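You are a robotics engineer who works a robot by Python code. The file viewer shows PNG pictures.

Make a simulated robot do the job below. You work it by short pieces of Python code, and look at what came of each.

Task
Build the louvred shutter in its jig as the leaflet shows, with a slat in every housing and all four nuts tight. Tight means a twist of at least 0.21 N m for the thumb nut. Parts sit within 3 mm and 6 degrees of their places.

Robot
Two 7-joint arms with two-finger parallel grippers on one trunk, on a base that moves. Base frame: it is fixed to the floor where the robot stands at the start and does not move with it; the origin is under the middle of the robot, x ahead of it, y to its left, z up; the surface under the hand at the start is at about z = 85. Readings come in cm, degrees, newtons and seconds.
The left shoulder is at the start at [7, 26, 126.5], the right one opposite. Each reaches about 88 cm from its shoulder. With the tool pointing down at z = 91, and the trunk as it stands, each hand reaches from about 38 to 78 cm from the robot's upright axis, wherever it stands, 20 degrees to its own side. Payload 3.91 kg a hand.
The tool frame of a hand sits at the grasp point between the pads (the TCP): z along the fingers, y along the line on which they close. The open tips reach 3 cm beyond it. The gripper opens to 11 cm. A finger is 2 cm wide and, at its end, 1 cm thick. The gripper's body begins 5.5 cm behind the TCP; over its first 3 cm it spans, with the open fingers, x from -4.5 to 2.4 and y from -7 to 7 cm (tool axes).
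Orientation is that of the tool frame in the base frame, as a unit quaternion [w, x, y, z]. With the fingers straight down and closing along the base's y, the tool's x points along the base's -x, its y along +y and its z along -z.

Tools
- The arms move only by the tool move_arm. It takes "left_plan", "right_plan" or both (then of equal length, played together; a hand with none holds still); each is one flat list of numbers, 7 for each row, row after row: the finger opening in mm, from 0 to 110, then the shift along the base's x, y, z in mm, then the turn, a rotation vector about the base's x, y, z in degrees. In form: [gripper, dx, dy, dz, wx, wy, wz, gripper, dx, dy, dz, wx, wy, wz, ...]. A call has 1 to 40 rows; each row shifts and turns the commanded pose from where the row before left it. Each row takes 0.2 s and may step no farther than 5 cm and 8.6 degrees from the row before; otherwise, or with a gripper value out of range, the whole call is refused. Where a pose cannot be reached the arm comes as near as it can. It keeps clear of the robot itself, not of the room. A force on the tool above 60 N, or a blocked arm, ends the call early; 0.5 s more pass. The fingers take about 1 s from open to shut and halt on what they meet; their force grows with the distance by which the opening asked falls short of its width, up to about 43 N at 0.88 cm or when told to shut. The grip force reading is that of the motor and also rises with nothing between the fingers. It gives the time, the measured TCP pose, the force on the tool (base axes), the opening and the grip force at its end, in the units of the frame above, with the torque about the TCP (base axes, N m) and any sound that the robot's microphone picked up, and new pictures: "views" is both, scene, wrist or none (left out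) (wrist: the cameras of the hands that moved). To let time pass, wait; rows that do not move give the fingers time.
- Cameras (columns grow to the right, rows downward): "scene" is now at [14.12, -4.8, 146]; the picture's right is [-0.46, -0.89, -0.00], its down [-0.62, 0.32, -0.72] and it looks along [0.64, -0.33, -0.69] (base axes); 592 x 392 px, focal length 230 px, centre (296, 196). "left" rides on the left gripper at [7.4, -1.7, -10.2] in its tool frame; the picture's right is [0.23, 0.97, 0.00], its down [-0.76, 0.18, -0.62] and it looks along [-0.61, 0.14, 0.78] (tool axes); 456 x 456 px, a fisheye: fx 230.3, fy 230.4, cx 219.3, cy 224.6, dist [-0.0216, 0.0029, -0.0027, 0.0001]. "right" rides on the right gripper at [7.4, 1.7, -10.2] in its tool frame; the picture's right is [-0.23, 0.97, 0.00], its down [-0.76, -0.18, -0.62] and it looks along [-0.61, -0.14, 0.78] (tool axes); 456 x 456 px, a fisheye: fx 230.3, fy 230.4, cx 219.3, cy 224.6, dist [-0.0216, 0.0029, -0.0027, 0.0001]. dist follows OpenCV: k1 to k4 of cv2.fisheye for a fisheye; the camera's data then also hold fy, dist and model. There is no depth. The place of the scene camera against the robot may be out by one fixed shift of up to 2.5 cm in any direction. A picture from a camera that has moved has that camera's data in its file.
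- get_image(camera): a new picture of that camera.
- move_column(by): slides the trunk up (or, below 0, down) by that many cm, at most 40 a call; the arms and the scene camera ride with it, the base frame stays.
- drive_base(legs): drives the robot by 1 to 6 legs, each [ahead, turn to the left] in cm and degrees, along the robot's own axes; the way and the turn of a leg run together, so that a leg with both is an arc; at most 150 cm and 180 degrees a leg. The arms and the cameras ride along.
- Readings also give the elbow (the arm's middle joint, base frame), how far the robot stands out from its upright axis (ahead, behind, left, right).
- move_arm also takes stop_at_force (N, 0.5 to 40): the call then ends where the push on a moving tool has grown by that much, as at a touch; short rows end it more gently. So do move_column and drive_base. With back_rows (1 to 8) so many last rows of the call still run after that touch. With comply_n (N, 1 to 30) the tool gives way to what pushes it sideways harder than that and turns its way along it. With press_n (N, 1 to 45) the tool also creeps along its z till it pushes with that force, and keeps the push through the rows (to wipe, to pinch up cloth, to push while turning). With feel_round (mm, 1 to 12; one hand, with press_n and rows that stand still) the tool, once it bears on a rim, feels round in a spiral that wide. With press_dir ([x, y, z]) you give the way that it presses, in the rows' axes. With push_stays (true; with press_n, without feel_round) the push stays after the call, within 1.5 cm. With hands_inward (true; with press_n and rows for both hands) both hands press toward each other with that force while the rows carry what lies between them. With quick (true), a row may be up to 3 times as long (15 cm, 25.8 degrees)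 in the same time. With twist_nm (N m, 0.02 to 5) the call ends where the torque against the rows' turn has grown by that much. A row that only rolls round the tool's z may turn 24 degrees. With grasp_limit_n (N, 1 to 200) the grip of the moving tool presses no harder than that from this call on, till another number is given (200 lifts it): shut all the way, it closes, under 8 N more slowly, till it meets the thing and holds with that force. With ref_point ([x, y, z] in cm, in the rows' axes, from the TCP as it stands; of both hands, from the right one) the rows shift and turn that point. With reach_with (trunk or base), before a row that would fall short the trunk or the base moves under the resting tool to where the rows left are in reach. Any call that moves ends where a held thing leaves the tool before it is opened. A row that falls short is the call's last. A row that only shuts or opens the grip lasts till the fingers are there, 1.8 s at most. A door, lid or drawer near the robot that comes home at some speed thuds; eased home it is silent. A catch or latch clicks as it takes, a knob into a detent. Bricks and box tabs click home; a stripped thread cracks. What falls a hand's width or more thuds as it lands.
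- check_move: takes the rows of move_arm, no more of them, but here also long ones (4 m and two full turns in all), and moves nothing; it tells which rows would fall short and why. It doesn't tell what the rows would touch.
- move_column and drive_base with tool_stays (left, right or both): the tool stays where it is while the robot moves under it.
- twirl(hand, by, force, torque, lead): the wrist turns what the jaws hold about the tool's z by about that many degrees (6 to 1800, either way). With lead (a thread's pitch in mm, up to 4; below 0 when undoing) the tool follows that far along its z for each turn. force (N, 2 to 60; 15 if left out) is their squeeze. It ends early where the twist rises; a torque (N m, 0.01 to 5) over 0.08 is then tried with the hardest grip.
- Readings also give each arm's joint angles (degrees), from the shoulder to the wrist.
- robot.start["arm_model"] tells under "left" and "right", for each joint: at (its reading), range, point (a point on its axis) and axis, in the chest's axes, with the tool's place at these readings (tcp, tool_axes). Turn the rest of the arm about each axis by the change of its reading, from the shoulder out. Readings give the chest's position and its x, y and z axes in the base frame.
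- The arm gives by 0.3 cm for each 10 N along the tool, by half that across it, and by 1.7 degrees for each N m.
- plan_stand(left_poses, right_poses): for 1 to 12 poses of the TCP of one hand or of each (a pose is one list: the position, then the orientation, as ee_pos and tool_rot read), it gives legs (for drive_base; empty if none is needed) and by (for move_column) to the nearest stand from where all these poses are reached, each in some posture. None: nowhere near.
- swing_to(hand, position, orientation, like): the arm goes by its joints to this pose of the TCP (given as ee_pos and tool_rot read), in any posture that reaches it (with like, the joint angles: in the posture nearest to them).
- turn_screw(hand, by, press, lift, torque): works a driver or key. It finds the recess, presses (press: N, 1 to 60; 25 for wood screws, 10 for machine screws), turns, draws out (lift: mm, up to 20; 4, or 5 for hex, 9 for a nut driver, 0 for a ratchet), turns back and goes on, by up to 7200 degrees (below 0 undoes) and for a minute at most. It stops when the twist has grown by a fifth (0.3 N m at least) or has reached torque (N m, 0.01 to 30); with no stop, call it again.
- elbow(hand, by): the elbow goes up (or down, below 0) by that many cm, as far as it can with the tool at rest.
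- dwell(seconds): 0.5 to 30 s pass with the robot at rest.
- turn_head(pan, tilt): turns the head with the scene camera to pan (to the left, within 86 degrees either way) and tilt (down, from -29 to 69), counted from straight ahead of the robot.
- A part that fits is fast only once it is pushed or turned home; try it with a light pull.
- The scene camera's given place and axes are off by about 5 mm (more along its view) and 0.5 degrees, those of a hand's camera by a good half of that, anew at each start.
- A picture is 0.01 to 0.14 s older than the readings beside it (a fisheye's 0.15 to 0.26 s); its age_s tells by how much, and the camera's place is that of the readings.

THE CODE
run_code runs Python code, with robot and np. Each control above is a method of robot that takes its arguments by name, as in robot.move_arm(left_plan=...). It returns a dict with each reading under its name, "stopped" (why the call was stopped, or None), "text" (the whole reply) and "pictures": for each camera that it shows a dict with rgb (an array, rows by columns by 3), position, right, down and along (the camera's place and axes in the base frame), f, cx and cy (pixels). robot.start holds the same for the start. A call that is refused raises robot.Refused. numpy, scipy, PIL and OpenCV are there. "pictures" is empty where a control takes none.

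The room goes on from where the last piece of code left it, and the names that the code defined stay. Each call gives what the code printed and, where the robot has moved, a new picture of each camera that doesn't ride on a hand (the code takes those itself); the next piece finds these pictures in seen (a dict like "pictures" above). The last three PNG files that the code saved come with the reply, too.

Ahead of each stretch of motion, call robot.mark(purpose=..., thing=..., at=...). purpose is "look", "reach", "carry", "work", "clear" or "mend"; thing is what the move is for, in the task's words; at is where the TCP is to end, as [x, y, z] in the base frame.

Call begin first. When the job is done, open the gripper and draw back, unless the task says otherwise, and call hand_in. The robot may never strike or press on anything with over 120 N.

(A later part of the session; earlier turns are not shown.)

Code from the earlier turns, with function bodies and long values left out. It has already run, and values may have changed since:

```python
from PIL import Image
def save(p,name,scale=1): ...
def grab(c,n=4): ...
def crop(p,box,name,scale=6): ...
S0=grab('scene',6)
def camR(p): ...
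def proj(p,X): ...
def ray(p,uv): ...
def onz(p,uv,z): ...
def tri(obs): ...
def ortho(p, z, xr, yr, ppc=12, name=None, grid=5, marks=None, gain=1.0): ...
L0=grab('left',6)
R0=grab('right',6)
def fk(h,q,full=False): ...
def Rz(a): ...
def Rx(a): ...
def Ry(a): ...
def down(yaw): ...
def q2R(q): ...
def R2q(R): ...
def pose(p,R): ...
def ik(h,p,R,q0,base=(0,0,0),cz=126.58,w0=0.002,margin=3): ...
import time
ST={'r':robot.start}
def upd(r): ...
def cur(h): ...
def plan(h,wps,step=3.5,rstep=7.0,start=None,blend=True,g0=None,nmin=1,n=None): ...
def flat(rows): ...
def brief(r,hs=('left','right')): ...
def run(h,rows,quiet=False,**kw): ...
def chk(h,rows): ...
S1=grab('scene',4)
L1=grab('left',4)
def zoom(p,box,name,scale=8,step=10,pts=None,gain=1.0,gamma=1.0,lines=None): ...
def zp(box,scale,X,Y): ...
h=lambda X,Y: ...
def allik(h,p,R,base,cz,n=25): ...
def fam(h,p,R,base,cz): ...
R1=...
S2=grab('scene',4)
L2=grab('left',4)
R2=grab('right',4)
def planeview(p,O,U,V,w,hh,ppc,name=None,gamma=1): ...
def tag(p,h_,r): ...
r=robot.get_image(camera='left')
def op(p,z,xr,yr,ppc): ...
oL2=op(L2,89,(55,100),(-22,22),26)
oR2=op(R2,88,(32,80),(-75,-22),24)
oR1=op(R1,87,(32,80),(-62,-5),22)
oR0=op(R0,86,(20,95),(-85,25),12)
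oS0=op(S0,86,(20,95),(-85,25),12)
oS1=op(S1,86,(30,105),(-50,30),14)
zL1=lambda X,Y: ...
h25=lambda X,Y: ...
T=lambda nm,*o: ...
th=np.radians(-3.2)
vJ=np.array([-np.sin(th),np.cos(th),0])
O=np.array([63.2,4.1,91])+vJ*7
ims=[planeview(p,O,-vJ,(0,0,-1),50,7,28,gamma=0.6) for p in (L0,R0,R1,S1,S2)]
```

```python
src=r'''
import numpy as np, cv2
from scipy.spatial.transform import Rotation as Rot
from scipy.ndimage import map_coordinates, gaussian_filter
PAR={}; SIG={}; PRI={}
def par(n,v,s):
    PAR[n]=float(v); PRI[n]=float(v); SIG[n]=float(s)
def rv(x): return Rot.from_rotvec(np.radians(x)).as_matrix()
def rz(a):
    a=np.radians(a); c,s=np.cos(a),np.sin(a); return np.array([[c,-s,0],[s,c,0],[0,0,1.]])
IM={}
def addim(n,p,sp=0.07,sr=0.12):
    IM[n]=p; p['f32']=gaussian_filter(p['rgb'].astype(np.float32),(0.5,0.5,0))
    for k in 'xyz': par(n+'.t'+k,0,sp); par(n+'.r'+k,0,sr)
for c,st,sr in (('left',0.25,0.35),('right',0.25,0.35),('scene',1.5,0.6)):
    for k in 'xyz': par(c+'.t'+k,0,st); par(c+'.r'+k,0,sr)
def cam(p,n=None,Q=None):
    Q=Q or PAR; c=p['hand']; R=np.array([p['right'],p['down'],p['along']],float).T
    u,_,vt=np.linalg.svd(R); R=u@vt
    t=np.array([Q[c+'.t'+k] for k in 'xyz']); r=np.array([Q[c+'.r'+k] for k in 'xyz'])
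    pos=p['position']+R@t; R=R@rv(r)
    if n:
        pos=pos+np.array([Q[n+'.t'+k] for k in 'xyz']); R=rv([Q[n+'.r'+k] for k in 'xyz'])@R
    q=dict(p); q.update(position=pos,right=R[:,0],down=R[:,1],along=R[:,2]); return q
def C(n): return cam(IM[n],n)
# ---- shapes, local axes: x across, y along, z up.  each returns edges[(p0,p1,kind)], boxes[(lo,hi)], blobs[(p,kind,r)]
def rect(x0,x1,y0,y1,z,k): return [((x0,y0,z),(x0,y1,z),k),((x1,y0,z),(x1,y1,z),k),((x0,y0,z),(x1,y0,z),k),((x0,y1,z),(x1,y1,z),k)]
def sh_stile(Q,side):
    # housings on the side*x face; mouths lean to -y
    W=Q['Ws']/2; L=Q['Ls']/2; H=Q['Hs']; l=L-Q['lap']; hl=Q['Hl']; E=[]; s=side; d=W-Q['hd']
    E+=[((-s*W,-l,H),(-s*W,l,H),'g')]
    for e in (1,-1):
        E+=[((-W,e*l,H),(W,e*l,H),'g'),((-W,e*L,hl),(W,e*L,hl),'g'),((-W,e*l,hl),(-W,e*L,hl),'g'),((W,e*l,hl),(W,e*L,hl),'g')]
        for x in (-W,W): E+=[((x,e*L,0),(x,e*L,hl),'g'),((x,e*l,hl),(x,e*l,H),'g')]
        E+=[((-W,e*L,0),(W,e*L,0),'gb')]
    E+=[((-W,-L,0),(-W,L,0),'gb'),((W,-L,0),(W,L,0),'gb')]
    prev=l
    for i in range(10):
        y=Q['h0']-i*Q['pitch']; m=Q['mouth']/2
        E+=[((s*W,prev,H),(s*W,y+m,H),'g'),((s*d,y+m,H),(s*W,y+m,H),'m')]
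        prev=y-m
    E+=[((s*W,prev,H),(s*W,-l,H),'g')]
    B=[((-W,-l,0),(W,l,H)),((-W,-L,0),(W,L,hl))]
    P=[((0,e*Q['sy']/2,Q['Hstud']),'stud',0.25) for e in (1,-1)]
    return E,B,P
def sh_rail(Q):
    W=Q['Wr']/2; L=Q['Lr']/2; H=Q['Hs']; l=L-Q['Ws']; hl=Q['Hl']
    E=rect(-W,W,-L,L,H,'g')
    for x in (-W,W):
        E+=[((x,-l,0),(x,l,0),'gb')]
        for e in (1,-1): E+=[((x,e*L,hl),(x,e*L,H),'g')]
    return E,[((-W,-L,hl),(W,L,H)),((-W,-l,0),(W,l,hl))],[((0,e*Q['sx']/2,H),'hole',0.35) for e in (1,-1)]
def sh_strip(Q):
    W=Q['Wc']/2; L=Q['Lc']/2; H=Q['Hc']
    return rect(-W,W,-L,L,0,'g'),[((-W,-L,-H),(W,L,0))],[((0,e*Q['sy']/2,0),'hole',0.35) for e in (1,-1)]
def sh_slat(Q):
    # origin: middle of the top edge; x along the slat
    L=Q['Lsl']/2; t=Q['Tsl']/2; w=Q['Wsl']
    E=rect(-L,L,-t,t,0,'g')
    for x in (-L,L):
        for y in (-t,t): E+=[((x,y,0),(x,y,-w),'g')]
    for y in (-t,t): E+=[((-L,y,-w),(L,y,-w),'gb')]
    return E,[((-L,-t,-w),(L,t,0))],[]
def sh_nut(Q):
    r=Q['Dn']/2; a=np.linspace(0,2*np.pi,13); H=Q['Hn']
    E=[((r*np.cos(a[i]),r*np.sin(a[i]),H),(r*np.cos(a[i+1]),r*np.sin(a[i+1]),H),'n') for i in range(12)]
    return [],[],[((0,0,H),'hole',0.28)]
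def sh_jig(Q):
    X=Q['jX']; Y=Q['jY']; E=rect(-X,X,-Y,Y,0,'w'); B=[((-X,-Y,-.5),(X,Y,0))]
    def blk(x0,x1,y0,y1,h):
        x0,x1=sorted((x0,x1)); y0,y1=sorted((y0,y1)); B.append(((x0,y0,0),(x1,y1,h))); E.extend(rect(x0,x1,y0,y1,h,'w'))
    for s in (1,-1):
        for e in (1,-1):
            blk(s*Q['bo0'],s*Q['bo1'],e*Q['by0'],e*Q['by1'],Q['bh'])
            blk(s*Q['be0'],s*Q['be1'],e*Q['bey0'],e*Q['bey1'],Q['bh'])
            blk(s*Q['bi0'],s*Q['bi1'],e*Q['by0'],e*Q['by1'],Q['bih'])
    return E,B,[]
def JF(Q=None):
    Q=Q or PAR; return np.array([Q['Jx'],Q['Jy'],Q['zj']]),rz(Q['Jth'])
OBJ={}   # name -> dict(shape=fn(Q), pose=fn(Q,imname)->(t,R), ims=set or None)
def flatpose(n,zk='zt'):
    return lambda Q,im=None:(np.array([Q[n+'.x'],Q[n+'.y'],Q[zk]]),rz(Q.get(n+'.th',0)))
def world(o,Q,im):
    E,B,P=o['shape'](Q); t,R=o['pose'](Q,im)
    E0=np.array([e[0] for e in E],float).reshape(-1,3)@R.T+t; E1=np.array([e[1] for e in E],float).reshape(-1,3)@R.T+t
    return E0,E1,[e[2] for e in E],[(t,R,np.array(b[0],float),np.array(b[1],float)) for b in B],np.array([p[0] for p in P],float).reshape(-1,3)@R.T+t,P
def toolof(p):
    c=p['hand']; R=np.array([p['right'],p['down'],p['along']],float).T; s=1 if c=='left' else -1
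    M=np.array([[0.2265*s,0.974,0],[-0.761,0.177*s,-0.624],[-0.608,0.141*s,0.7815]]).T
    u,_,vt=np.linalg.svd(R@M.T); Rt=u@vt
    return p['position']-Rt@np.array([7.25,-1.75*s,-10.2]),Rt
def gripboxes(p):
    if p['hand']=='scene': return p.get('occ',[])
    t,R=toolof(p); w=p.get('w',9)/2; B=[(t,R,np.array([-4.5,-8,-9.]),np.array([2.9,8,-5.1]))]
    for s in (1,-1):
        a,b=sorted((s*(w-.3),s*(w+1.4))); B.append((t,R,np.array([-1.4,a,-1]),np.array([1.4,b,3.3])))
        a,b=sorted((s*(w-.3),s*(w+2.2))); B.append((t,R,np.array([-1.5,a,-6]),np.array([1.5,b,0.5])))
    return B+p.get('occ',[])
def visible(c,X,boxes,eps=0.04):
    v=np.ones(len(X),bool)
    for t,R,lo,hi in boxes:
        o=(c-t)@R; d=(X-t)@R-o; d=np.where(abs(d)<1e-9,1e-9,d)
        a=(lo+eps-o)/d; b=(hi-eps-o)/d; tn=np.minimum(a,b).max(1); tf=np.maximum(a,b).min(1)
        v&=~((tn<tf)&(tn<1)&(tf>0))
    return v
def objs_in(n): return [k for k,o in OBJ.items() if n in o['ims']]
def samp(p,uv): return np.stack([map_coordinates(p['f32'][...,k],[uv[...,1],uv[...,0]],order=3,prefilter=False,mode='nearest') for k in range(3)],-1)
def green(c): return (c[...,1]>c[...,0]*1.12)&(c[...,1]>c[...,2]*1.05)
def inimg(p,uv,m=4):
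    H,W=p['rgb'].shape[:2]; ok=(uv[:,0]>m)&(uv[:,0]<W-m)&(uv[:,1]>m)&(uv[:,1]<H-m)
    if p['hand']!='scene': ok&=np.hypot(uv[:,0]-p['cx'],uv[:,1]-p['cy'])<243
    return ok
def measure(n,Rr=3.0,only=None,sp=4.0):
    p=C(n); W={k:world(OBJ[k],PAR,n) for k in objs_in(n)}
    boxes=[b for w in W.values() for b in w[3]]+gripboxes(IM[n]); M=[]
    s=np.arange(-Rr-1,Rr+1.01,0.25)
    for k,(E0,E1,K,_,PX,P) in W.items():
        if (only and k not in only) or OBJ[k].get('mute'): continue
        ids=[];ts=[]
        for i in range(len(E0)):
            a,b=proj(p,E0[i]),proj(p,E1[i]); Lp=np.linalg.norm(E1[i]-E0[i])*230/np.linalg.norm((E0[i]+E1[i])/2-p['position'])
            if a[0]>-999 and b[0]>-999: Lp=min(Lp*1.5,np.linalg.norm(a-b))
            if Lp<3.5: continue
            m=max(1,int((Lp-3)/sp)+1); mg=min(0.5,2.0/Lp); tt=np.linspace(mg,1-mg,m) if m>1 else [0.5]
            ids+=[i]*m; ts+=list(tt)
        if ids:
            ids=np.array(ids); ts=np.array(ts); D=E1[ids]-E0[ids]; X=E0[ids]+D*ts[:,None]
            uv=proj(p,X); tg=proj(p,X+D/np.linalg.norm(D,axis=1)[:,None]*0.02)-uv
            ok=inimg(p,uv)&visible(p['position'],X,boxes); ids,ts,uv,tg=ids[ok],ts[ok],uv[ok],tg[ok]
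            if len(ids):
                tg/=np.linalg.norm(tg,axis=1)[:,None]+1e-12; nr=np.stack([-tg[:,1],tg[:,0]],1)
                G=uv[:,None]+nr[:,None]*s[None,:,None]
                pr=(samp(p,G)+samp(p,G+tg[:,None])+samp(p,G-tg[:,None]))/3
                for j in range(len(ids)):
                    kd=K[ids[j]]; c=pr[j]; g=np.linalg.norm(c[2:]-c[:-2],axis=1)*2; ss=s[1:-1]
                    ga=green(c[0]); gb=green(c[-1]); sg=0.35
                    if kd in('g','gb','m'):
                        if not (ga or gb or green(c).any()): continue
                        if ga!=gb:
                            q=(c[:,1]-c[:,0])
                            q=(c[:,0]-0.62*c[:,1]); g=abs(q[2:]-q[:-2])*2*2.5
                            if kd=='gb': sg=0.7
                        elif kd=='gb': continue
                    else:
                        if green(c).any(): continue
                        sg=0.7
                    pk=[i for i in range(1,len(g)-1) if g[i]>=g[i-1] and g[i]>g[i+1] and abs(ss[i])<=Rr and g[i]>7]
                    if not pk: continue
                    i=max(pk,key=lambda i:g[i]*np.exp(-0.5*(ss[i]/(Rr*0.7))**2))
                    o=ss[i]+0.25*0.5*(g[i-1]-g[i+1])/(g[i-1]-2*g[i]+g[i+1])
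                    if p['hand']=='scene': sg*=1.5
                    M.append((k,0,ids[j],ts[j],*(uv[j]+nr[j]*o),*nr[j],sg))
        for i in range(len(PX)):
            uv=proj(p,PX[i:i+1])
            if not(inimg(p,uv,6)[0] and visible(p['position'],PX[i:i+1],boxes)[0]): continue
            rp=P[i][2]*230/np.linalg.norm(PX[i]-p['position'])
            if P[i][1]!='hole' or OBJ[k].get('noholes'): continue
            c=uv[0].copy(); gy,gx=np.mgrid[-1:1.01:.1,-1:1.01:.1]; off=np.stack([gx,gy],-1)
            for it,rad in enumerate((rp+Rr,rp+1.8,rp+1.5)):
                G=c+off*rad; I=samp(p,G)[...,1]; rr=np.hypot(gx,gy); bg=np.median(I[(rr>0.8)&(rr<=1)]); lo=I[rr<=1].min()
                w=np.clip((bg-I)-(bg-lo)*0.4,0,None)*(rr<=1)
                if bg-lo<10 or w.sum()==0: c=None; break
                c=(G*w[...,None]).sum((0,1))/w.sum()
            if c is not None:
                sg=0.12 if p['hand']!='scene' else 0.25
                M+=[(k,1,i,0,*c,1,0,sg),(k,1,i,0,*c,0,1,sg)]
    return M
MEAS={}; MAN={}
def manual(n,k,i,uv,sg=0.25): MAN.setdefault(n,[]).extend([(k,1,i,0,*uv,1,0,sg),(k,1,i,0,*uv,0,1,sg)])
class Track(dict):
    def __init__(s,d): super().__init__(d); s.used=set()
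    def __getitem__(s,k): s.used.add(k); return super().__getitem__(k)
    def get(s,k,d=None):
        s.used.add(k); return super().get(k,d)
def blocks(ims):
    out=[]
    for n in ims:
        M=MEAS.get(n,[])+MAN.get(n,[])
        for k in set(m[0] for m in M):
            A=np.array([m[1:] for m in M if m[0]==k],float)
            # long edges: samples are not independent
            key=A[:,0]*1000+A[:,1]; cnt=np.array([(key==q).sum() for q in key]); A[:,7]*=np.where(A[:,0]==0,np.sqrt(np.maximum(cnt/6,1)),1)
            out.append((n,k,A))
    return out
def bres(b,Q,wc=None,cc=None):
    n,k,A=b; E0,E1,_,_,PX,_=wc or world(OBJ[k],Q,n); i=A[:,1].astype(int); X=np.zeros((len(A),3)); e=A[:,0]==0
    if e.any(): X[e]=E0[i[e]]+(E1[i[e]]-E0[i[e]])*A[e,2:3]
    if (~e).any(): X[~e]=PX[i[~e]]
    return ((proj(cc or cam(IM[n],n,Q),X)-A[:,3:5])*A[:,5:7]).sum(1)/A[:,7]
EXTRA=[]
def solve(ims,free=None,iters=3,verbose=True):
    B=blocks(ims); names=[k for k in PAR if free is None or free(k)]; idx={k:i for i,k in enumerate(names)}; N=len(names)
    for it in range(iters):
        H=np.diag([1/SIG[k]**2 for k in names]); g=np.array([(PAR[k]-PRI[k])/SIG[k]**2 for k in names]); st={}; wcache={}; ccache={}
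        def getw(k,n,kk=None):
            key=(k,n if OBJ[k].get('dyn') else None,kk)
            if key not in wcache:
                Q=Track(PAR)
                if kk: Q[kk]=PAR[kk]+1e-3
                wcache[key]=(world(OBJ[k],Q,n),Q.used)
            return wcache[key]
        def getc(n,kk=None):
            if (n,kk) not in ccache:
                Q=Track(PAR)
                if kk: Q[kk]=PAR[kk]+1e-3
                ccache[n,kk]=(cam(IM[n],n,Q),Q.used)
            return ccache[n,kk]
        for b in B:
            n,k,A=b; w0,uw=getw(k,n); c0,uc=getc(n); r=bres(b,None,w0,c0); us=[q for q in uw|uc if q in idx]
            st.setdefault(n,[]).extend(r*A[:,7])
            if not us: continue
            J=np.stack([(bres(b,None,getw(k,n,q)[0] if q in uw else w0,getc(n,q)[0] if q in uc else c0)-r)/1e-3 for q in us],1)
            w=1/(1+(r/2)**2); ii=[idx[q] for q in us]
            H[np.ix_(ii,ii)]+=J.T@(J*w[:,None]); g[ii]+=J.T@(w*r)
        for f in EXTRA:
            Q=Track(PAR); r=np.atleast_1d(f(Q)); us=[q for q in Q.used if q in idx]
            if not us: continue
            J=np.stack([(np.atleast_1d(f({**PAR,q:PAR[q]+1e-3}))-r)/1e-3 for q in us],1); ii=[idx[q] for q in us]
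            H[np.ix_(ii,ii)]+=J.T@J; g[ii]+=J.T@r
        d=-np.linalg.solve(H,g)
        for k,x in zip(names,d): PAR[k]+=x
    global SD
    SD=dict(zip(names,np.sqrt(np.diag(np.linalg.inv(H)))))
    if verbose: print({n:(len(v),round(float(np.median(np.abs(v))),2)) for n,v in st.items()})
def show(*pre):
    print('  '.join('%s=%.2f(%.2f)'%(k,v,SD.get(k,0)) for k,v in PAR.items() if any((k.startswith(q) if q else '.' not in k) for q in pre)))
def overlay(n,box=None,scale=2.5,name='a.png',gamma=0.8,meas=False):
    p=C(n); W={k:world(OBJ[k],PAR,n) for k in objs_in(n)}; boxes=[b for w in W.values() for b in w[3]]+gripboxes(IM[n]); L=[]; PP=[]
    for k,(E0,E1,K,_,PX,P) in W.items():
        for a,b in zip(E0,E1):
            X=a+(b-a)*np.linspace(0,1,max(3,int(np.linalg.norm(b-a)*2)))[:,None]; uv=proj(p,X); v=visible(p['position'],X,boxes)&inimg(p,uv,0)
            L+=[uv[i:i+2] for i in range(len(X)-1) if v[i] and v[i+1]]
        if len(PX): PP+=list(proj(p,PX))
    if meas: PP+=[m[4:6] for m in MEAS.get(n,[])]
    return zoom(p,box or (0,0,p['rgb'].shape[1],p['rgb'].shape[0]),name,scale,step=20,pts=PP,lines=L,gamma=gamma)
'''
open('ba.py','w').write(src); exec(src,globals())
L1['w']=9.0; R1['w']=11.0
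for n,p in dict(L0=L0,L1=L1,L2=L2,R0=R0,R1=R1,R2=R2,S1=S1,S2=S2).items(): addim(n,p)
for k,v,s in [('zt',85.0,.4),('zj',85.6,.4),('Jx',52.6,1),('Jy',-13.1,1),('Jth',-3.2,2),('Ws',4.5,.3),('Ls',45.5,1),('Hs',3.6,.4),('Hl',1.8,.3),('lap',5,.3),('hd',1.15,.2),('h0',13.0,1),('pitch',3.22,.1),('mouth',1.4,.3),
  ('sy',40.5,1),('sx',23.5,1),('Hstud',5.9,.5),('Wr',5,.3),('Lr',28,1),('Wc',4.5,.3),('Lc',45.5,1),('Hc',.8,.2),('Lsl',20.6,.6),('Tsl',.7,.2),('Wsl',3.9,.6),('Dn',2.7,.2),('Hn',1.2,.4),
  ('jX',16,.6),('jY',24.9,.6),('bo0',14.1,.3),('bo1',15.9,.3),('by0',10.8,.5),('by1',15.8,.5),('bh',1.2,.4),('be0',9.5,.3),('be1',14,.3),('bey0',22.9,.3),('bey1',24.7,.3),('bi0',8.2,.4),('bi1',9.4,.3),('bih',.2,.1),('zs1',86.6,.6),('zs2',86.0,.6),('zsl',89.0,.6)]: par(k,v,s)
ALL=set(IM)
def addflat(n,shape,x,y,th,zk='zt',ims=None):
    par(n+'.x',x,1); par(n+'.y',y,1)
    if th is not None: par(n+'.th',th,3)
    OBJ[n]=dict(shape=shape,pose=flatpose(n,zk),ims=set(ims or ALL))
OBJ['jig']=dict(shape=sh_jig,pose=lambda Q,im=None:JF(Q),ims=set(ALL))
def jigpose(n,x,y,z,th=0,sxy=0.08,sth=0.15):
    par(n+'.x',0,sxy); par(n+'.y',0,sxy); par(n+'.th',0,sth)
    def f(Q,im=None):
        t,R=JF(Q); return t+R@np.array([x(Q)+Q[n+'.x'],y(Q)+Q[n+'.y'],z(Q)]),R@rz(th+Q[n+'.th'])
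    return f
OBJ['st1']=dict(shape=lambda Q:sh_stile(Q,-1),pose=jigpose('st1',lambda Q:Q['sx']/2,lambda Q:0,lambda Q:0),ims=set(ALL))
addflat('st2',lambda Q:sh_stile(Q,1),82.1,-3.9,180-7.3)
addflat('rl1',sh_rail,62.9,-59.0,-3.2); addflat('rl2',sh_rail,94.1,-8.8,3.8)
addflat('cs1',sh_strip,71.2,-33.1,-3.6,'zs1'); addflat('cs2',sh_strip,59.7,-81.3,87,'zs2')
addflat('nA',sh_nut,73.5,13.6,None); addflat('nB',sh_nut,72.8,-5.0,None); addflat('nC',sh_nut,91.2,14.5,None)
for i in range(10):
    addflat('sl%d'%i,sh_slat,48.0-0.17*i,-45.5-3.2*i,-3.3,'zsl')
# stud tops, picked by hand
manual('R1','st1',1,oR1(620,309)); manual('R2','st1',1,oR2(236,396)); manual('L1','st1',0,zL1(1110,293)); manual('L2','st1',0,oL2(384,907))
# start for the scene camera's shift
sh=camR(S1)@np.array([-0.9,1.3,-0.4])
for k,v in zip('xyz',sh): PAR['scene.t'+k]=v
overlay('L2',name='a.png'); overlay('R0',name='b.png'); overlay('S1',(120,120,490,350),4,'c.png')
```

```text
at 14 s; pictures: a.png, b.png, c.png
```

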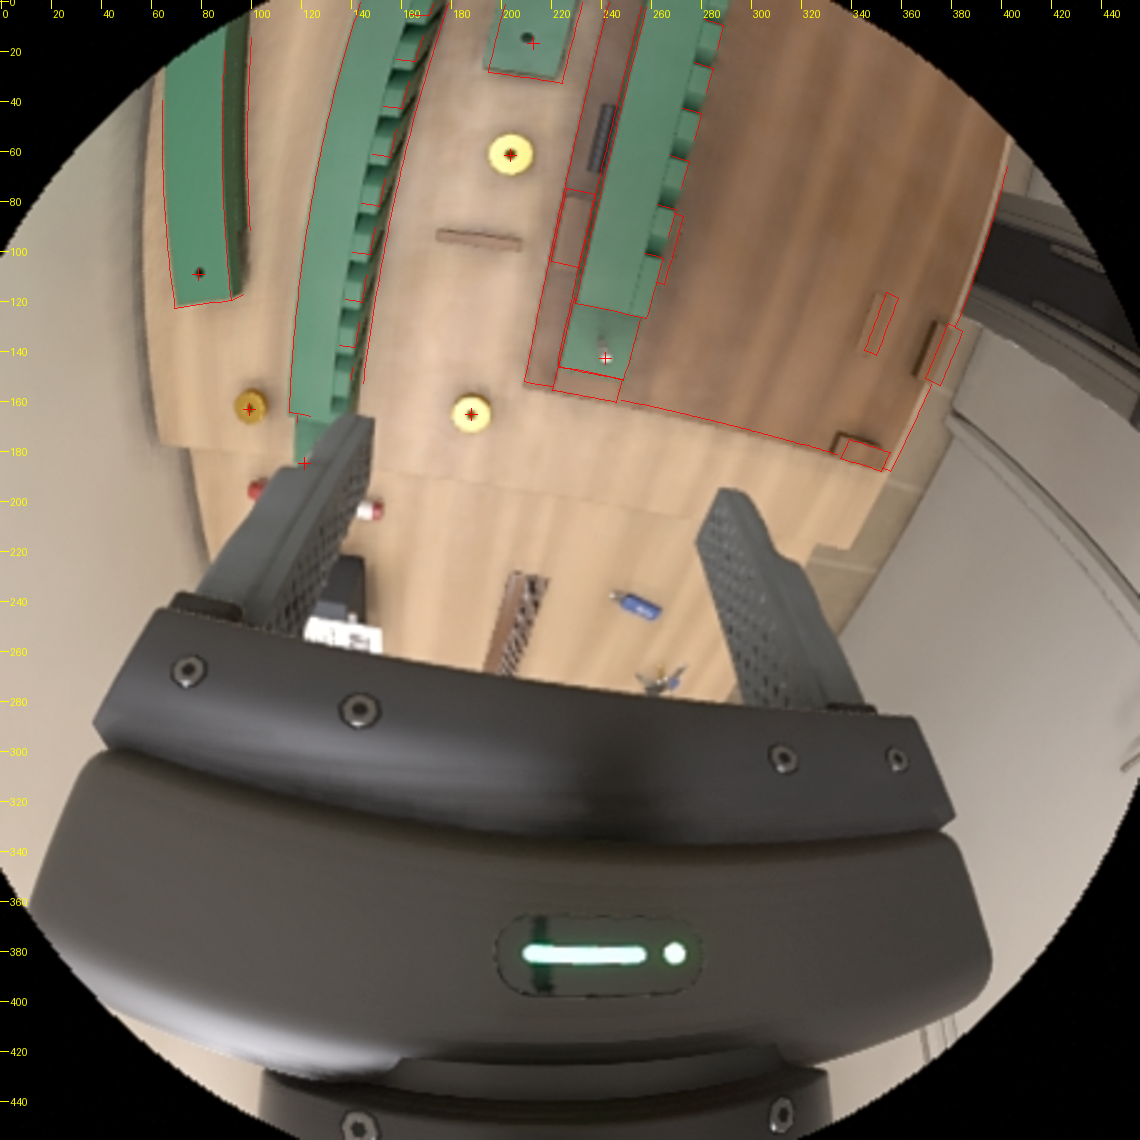

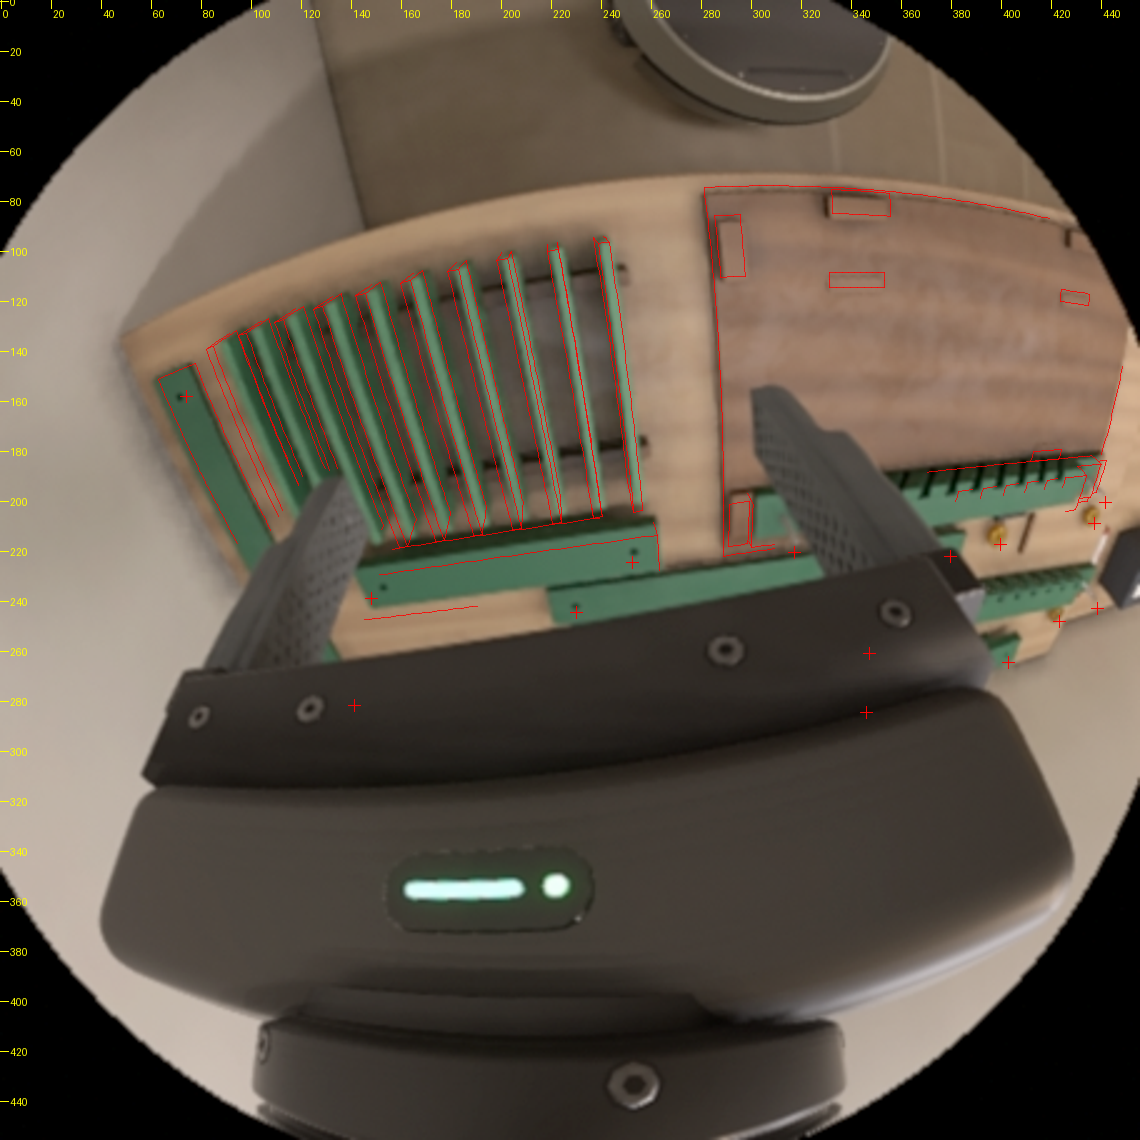

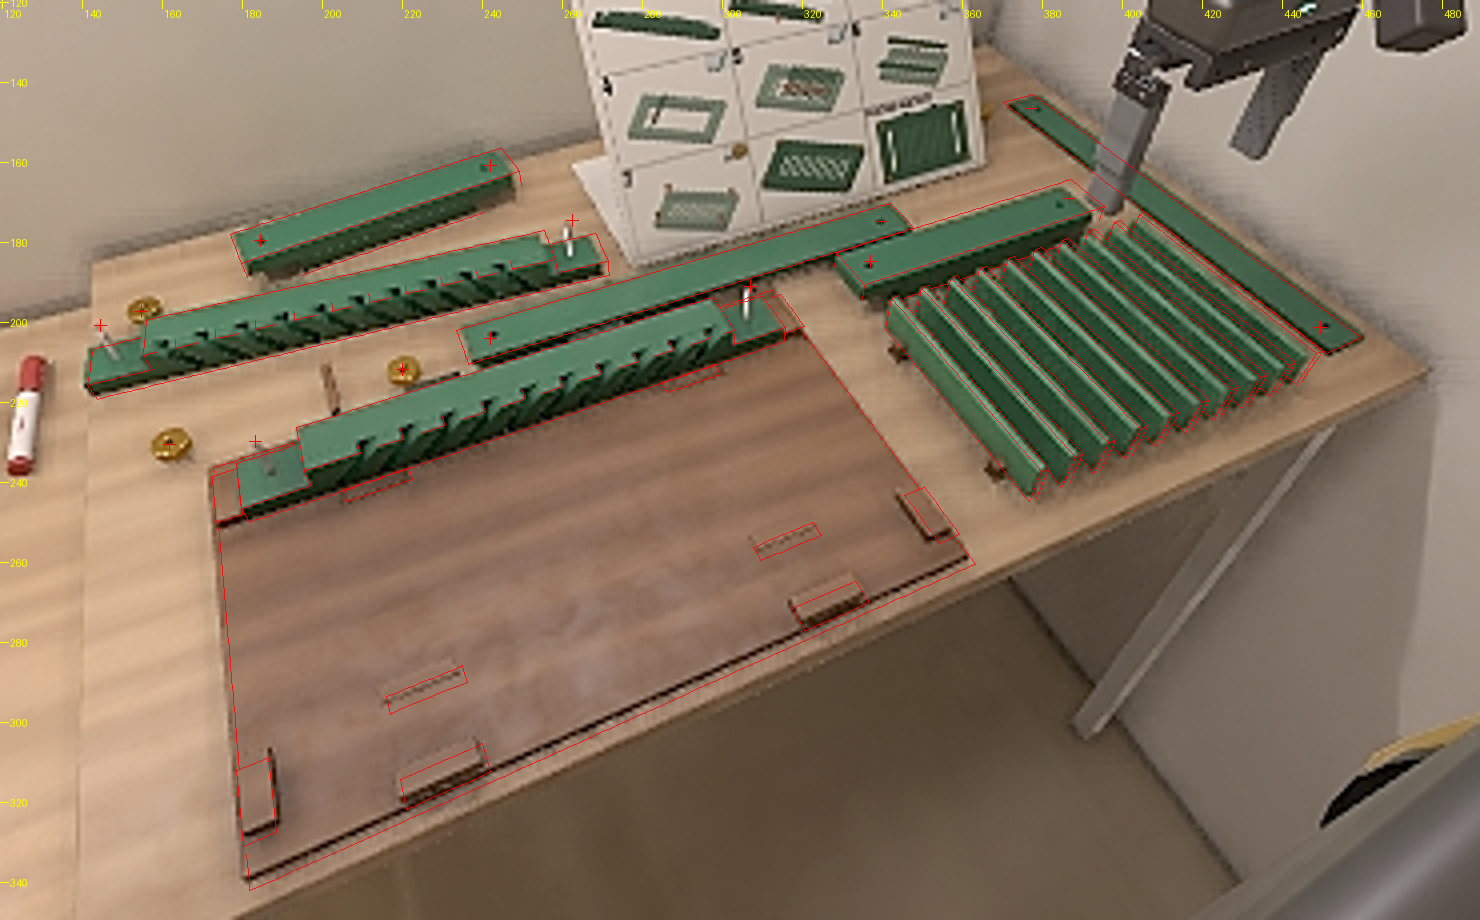

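```python
def mpt(n,k,uv,sg=0.6,maxd=7):
    "tie a picked pixel to the nearest model corner or hole of object k"
    p=C(n); E0,E1,K,_,PX,P=world(OBJ[k],PAR,n); c=[]
    for i in range(len(E0)):
        if K[i]=='m' or K[i]=='gb': continue
        c+=[(np.linalg.norm(proj(p,E0[i])-uv)-1e-3*E0[i][2],0,i,0),(np.linalg.norm(proj(p,E1[i])-uv)-1e-3*E1[i][2],0,i,1)]
    d,ty,i,t=min(c)
    if d>maxd: print('far',n,k,d)
    MAN.setdefault(n,[]).extend([(k,ty,i,t,*uv,1,0,sg),(k,ty,i,t,*uv,0,1,sg)])
s4=lambda X,Y: zp((120,120),4,X,Y)
for n,k,i,uv in [('R1','cs1',1,oR1(1064,224)),('R2','cs1',1,oR2(756,254)),('R0','cs1',1,oR0(939,303)),('L2','cs1',0,oL2(901,709)),('S1','cs1',1,s4(880,221)),('S1','cs1',0,s4(493,334)),('S2','cs1',1,h25(829,527)),('S2','cs1',0,h25(531,639)),
  ('R1','rl1',0,oR1(937,344)),('R2','rl1',0,oR2(605,398)),('R0','rl1',0,oR0(863,365)),('R0','rl1',1,oR0(1147,380)),('S1','rl1',0,s4(868,265)),('S1','rl1',1,s4(1059,204)),('S2','rl1',0,h25(817,571)),('S2','rl1',1,h25(958,511)),
  ('L2','rl2',0,oL2(500,182)),('S1','rl2',0,s4(261,240)),('S1','rl2',1,s4(485,167)),('S2','rl2',0,h25(355,564)),('S2','rl2',1,h25(532,492)),
  ('R0','cs2',0,oR0(1271,669)),('S1','cs2',0,s4(1326,325)),('S1','cs2',1,s4(1037,110)),('S2','cs2',0,h25(1156,607)),
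  ('L1','nA',0,zL1(806,646)),('L2','nA',0,oL2(250,695)),('L1','nC',0,zL1(242,745)),('L2','nC',0,oL2(232,269)),('L2','nB',0,oL2(701,711)),('S2','nA',0,h25(264,753)),('S2','nB',0,h25(458,674)),('S2','nC',0,h25(260,624))]:
    manual(n,k,i,uv,0.6)
mpt('L1','jig',zL1(969,540)); mpt('L2','jig',oL2(313,778)); mpt('L1','jig',zp((230,0),7,521,727)); mpt('L0','jig',h(576,347)); mpt('L0','jig',h(89,247)); mpt('R0','jig',zp((260,60),6,130,108)); mpt('R1','jig',oR1(717,955)); mpt('R1','jig',oR1(752,302))
t0=time.time()
solve(ALL,iters=4); show(''); show('left','right','scene'); print(time.time()-t0)
overlay('L2',name='a.png'); overlay('R0',name='b.png'); overlay('S1',(120,120,490,350),4,'c.png')
```

```text
{'L0': (4, 0.65), 'L1': (10, 0.12), 'R0': (10, 0.15), 'S1': (16, 0.09), 'L2': (14, 0.1), 'S2': (20, 0.12), 'R2': (6, 0.04), 'R1': (10, 0.08)}
zt=84.95(0.27)  zj=85.59(0.21)  Jx=53.02(0.10)  Jy=-13.00(0.10)  Jth=-3.17(0.15)  Ws=4.50(0.30)  Ls=45.50(1.00)  Hs=3.39(0.27)  Hl=1.80(0.30)  lap=5.00(0.30)  hd=1.15(0.20)  h0=13.00(1.00)  pitch=3.22(0.10)  mouth=1.40(0.30)  sy=39.99(0.15)  sx=22.65(0.14)  Hstud=5.86(0.16)  Wr=5.00(0.30)  Lr=28.00(1.00)  Wc=4.50(0.30)  Lc=45.50(1.00)  Hc=0.80(0.20)  Lsl=20.60(0.60)  Tsl=0.70(0.20)  Wsl=3.90(0.60)  Dn=2.70(0.20)  Hn=1.36(0.27)  jX=15.60(0.09)  jY=24.98(0.09)  bo0=14.10(0.30)  bo1=15.90(0.30)  by0=10.80(0.50)  by1=15.80(0.50)  bh=0.69(0.27)  be0=9.50(0.30)  be1=15.27(0.12)  bey0=22.90(0.30)  bey1=24.87(0.11)  bi0=8.20(0.40)  bi1=9.40(0.30)  bih=0.20(0.10)  zs1=86.68(0.23)  zs2=85.83(0.40)  zsl=89.00(0.60)
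left.tx=0.18(0.18)  left.rx=0.08(0.26)  left.ty=-0.15(0.17)  left.ry=-0.10(0.21)  left.tz=-0.02(0.17)  left.rz=0.08(0.21)  right.tx=0.03(0.18)  right.rx=-0.40(0.22)  right.ty=0.17(0.18)  right.ry=-0.01(0.23)  right.tz=-0.04(0.16)  right.rz=0.20(0.20)  scene.tx=-0.96(0.38)  scene.rx=-0.15(0.33)  scene.ty=1.11(0.47)  scene.ry=0.13(0.25)  scene.tz=-0.34(0.25)  scene.rz=-0.07(0.17)
0.4055173397064209
at 14 s; pictures: a.png, b.png, c.png
```

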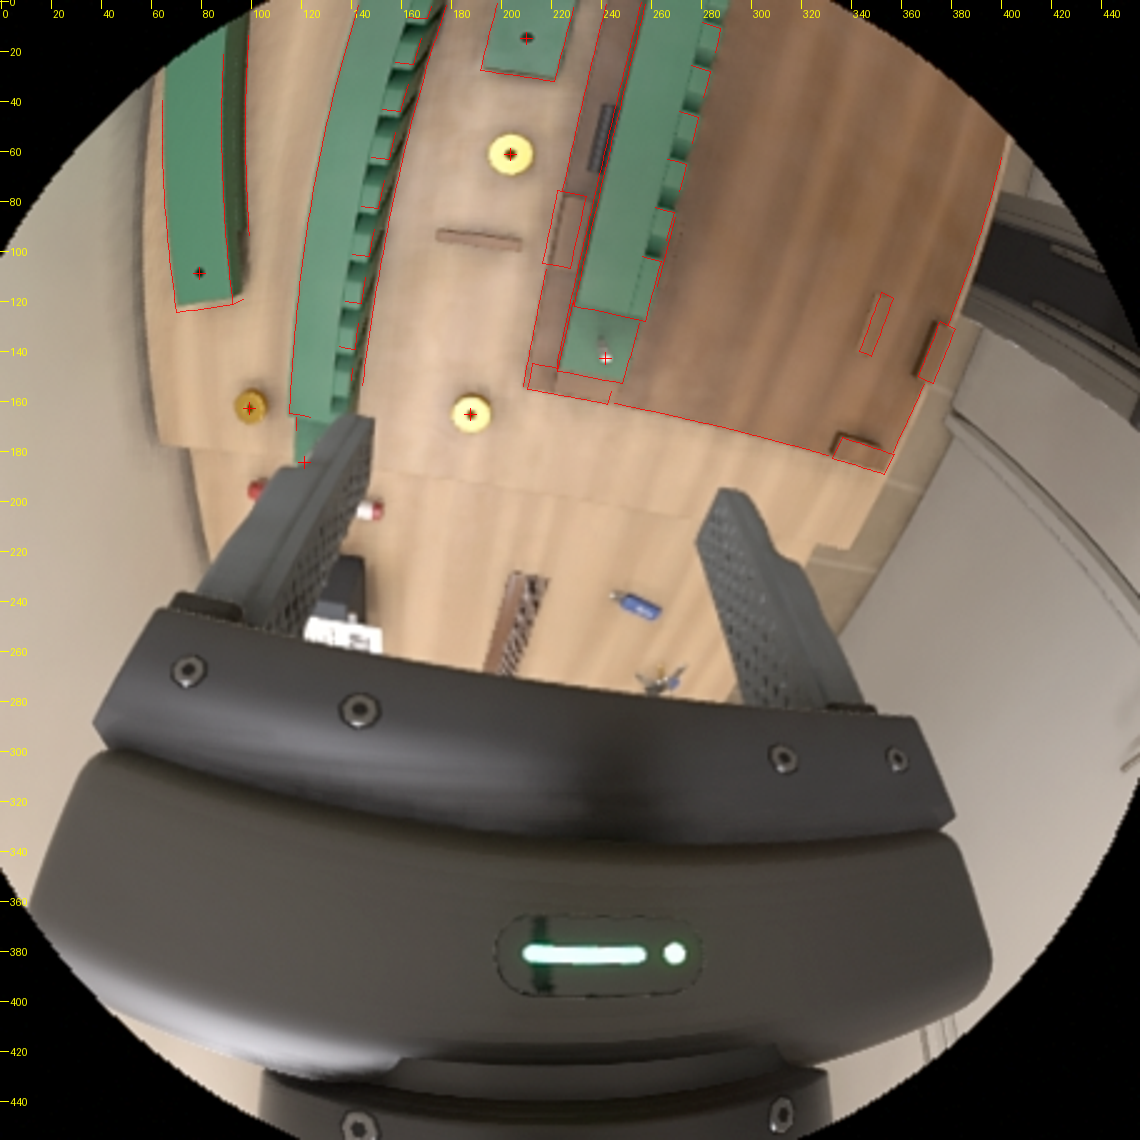

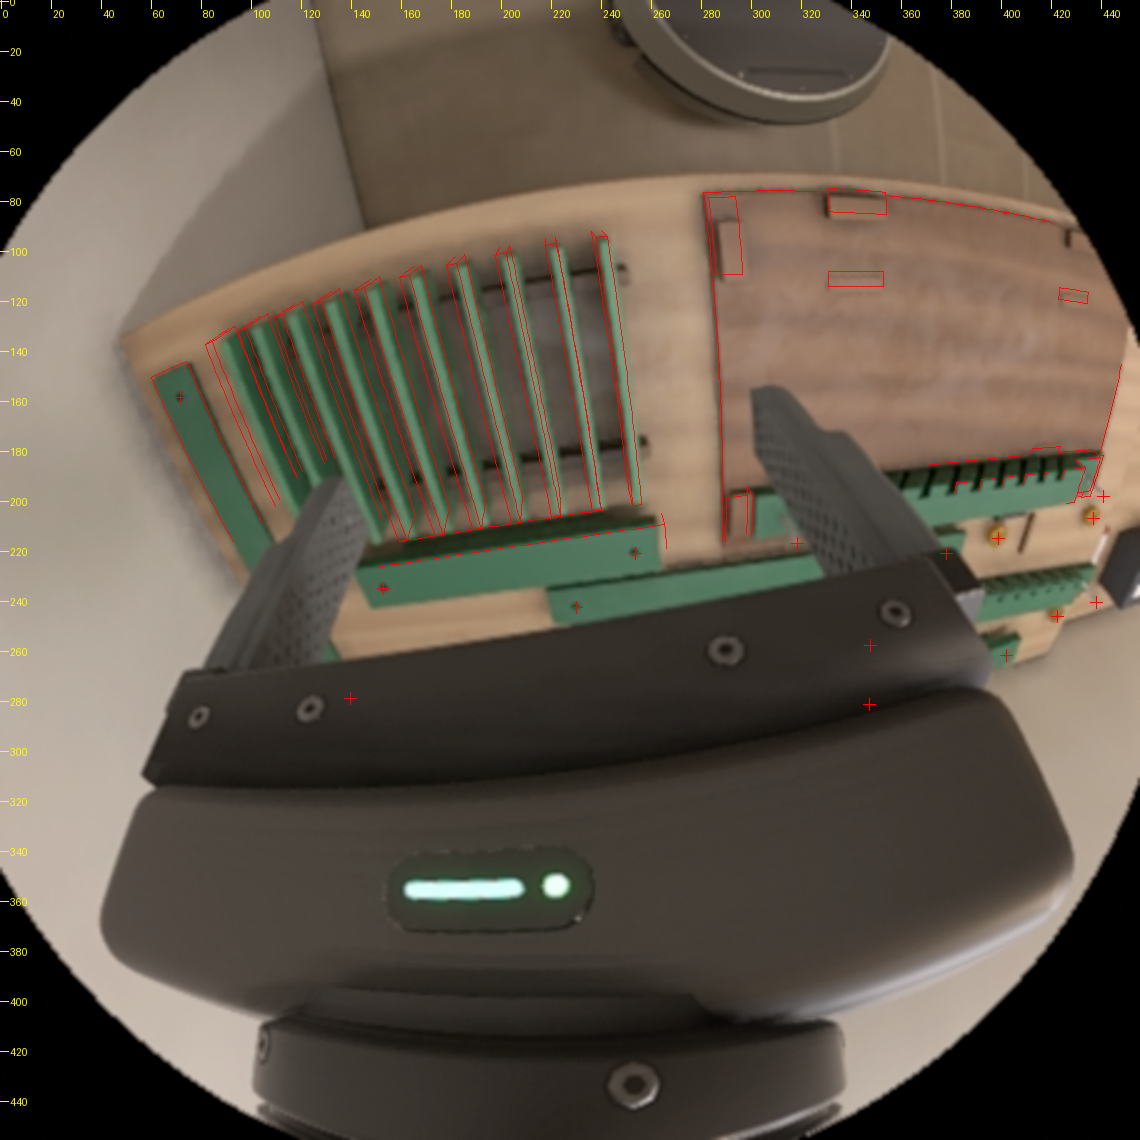

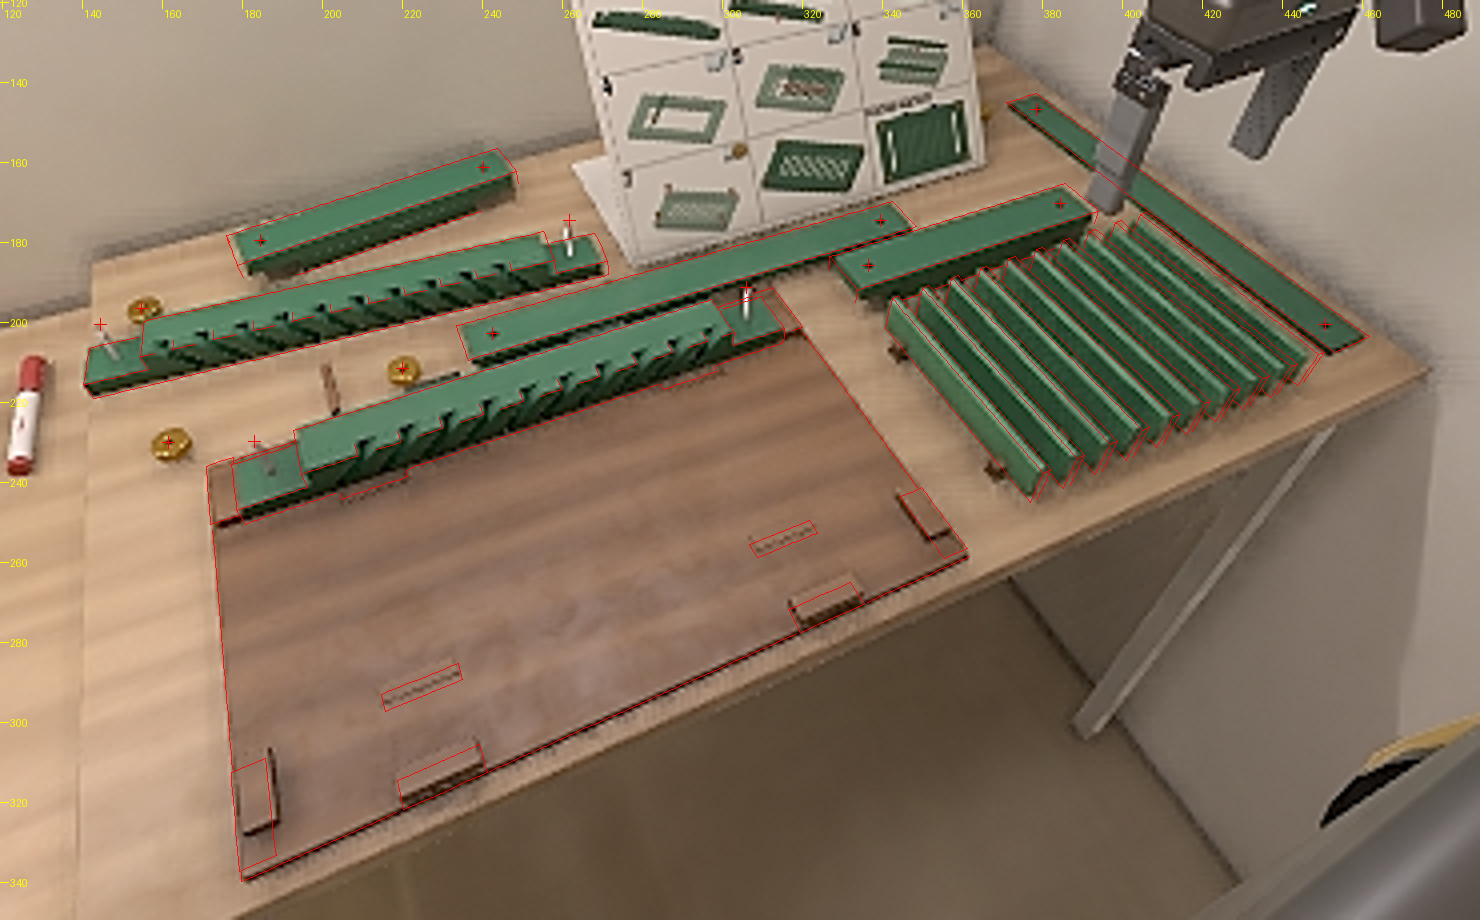

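```python
def gripboxes(p):
    if p['hand']=='scene': return p.get('occ',[])
    t,R=toolof(p); w=p.get('w',9)/2; B=[(t,R,np.array([-2.5,-7.5,-9.]),np.array([2.5,7.5,-5.5]))]
    for s in (1,-1):
        a,b=sorted((s*(w-.3),s*(w+1.4))); B.append((t,R,np.array([-1.4,a,-1]),np.array([1.4,b,3.3])))
        a,b=sorted((s*(w-.3),s*(w+2.2))); B.append((t,R,np.array([-1.5,a,-6]),np.array([1.5,b,0.5])))
    return B+p.get('occ',[])
for n in MAN: MAN[n]=[m for m in MAN[n] if not(m[0]=='jig' and m[2]>3)]
def setp(**kw):
    for k,v in kw.items(): PAR[k]=PRI[k]=v
setp(Lr=27.0,Ls=45,Lc=45,Ws=4.4,Wc=4.4,be0=9.1,be1=13.5,bo0=13.6,bo1=15.4,bi0=7.8,bi1=9.0,bey0=22.6,bey1=24.4,bh=1.2,h0=12.85,by0=10.9,by1=15.9,Hs=3.5,Lsl=20.3,sx=22.6,sy=40)
for i in range(10): setp(**{'sl%d.x'%i:48.2-0.17*i,'sl%d.y'%i:-45.4-3.1*i})
setp(**{'st2.y':-3.6})
def fit(ims,Rs=(3,2,1.5),free=None,only=None,iters=2):
    for j,Rr in enumerate(Rs):
        for n in ims: MEAS[n]=measure(n,Rr,only)
        solve(ims,free,iters,verbose=(j==len(Rs)-1))
t0=time.time()
fit(ALL,(3,2.5,2,1.5)); show(''); show('left','right','scene'); show('st1','st2','rl','cs','n'); show('sl'); show('L0','L1','L2','R0','R1','R2'); print(time.time()-t0)
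overlay('L2',(40,0,400,200),4,name='a.png'); overlay('R1',(20,0,320,290),4,name='b.png'); overlay('R0',(40,60,456,270),3.5,'c.png')
```

```text
{'L0': (343, 0.21), 'L1': (258, 0.22), 'R0': (961, 0.32), 'S1': (943, 0.18), 'L2': (433, 0.28), 'S2': (1165, 0.22), 'R2': (788, 0.36), 'R1': (640, 0.28)}
zt=84.88(0.15)  zj=85.84(0.14)  Jx=52.96(0.06)  Jy=-12.96(0.06)  Jth=-3.20(0.09)  Ws=4.60(0.01)  Ls=45.34(0.07)  Hs=3.40(0.03)  Hl=1.59(0.03)  lap=5.17(0.02)  hd=1.15(0.20)  h0=12.91(0.15)  pitch=3.21(0.01)  mouth=1.40(0.30)  sy=39.94(0.07)  sx=22.56(0.05)  Hstud=5.59(0.05)  Wr=4.94(0.02)  Lr=27.02(0.06)  Wc=4.84(0.02)  Lc=45.22(0.08)  Hc=0.80(0.20)  Lsl=20.35(0.04)  Tsl=0.96(0.01)  Wsl=3.32(0.05)  Dn=2.70(0.20)  Hn=1.36(0.06)  jX=15.62(0.03)  jY=25.00(0.04)  bo0=13.61(0.03)  bo1=15.32(0.03)  by0=11.06(0.03)  by1=15.94(0.04)  bh=1.05(0.04)  be0=9.07(0.03)  be1=13.46(0.04)  bey0=22.61(0.04)  bey1=24.51(0.04)  bi0=7.58(0.03)  bi1=8.83(0.03)  bih=0.11(0.05)  zs1=86.30(0.15)  zs2=85.60(0.18)  zsl=88.72(0.14)
left.tx=0.01(0.08)  left.rx=0.09(0.10)  left.ty=-0.16(0.11)  left.ry=0.04(0.10)  left.tz=0.03(0.12)  left.rz=0.39(0.10)  right.tx=0.06(0.08)  right.rx=-0.22(0.09)  right.ty=0.30(0.11)  right.ry=0.04(0.09)  right.tz=-0.09(0.12)  right.rz=0.23(0.10)  scene.tx=-1.16(0.10)  scene.rx=-0.24(0.11)  scene.ty=1.00(0.15)  scene.ry=0.29(0.11)  scene.tz=-0.37(0.13)  scene.rz=-0.13(0.11)
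st1.x=0.04(0.02)  st1.y=-0.06(0.02)  st1.th=-0.14(0.04)  st2.x=82.20(0.09)  st2.y=-3.57(0.08)  st2.th=172.39(0.11)  rl1.x=62.78(0.09)  rl1.y=-58.20(0.09)  rl1.th=-3.32(0.11)  rl2.x=93.97(0.11)  rl2.y=-8.67(0.10)  rl2.th=4.14(0.16)  cs1.x=71.33(0.08)  cs1.y=-33.31(0.08)  cs1.th=-3.82(0.10)  cs2.x=59.62(0.12)  cs2.y=-82.09(0.17)  cs2.th=87.67(0.18)  nA.x=73.43(0.09)  nA.y=13.35(0.09)  nB.x=72.67(0.08)  nB.y=-5.19(0.07)  nC.x=90.96(0.12)  nC.y=14.01(0.11)
sl0.x=48.11(0.08)  sl0.y=-45.39(0.07)  sl0.th=-3.10(0.12)  sl1.x=47.97(0.08)  sl1.y=-48.51(0.08)  sl1.th=-3.34(0.12)  sl2.x=47.76(0.08)  sl2.y=-51.61(0.08)  sl2.th=-3.35(0.13)  sl3.x=47.61(0.09)  sl3.y=-54.72(0.08)  sl3.th=-3.41(0.13)  sl4.x=47.43(0.09)  sl4.y=-57.81(0.09)  sl4.th=-3.28(0.13)  sl5.x=47.25(0.09)  sl5.y=-60.91(0.09)  sl5.th=-3.26(0.15)  sl6.x=47.07(0.10)  sl6.y=-63.99(0.10)  sl6.th=-3.23(0.18)  sl7.x=46.93(0.10)  sl7.y=-67.10(0.10)  sl7.th=-3.66(0.21)  sl8.x=46.74(0.10)  sl8.y=-70.16(0.11)  sl8.th=-3.41(0.28)  sl9.x=46.59(0.11)  sl9.y=-73.32(0.11)  sl9.th=-3.99(0.29)
L0.tx=0.02(0.07)  L0.rx=0.01(0.09)  L0.ty=-0.01(0.07)  L0.ry=-0.04(0.10)  L0.tz=-0.01(0.05)  L0.rz=0.01(0.08)  L1.tx=-0.06(0.06)  L1.rx=-0.07(0.10)  L1.ty=-0.08(0.06)  L1.ry=0.03(0.08)  L1.tz=0.05(0.05)  L1.rz=-0.05(0.08)  L2.tx=0.05(0.06)  L2.rx=0.01(0.09)  L2.ty=0.04(0.06)  L2.ry=-0.01(0.08)  L2.tz=-0.04(0.05)  L2.rz=0.00(0.08)  R0.tx=-0.02(0.06)  R0.rx=-0.04(0.08)  R0.ty=0.01(0.06)  R0.ry=-0.05(0.09)  R0.tz=0.02(0.05)  R0.rz=-0.00(0.07)  R1.tx=-0.06(0.06)  R1.rx=0.03(0.08)  R1.ty=0.06(0.06)  R1.ry=0.07(0.08)  R1.tz=-0.08(0.05)  R1.rz=-0.04(0.07)  R2.tx=0.08(0.06)  R2.rx=-0.04(0.09)  R2.ty=-0.03(0.06)  R2.ry=-0.01(0.09)  R2.tz=0.08(0.05)  R2.rz=0.02(0.07)
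7.817051887512207
at 14 s; pictures: a.png, b.png, c.png
```

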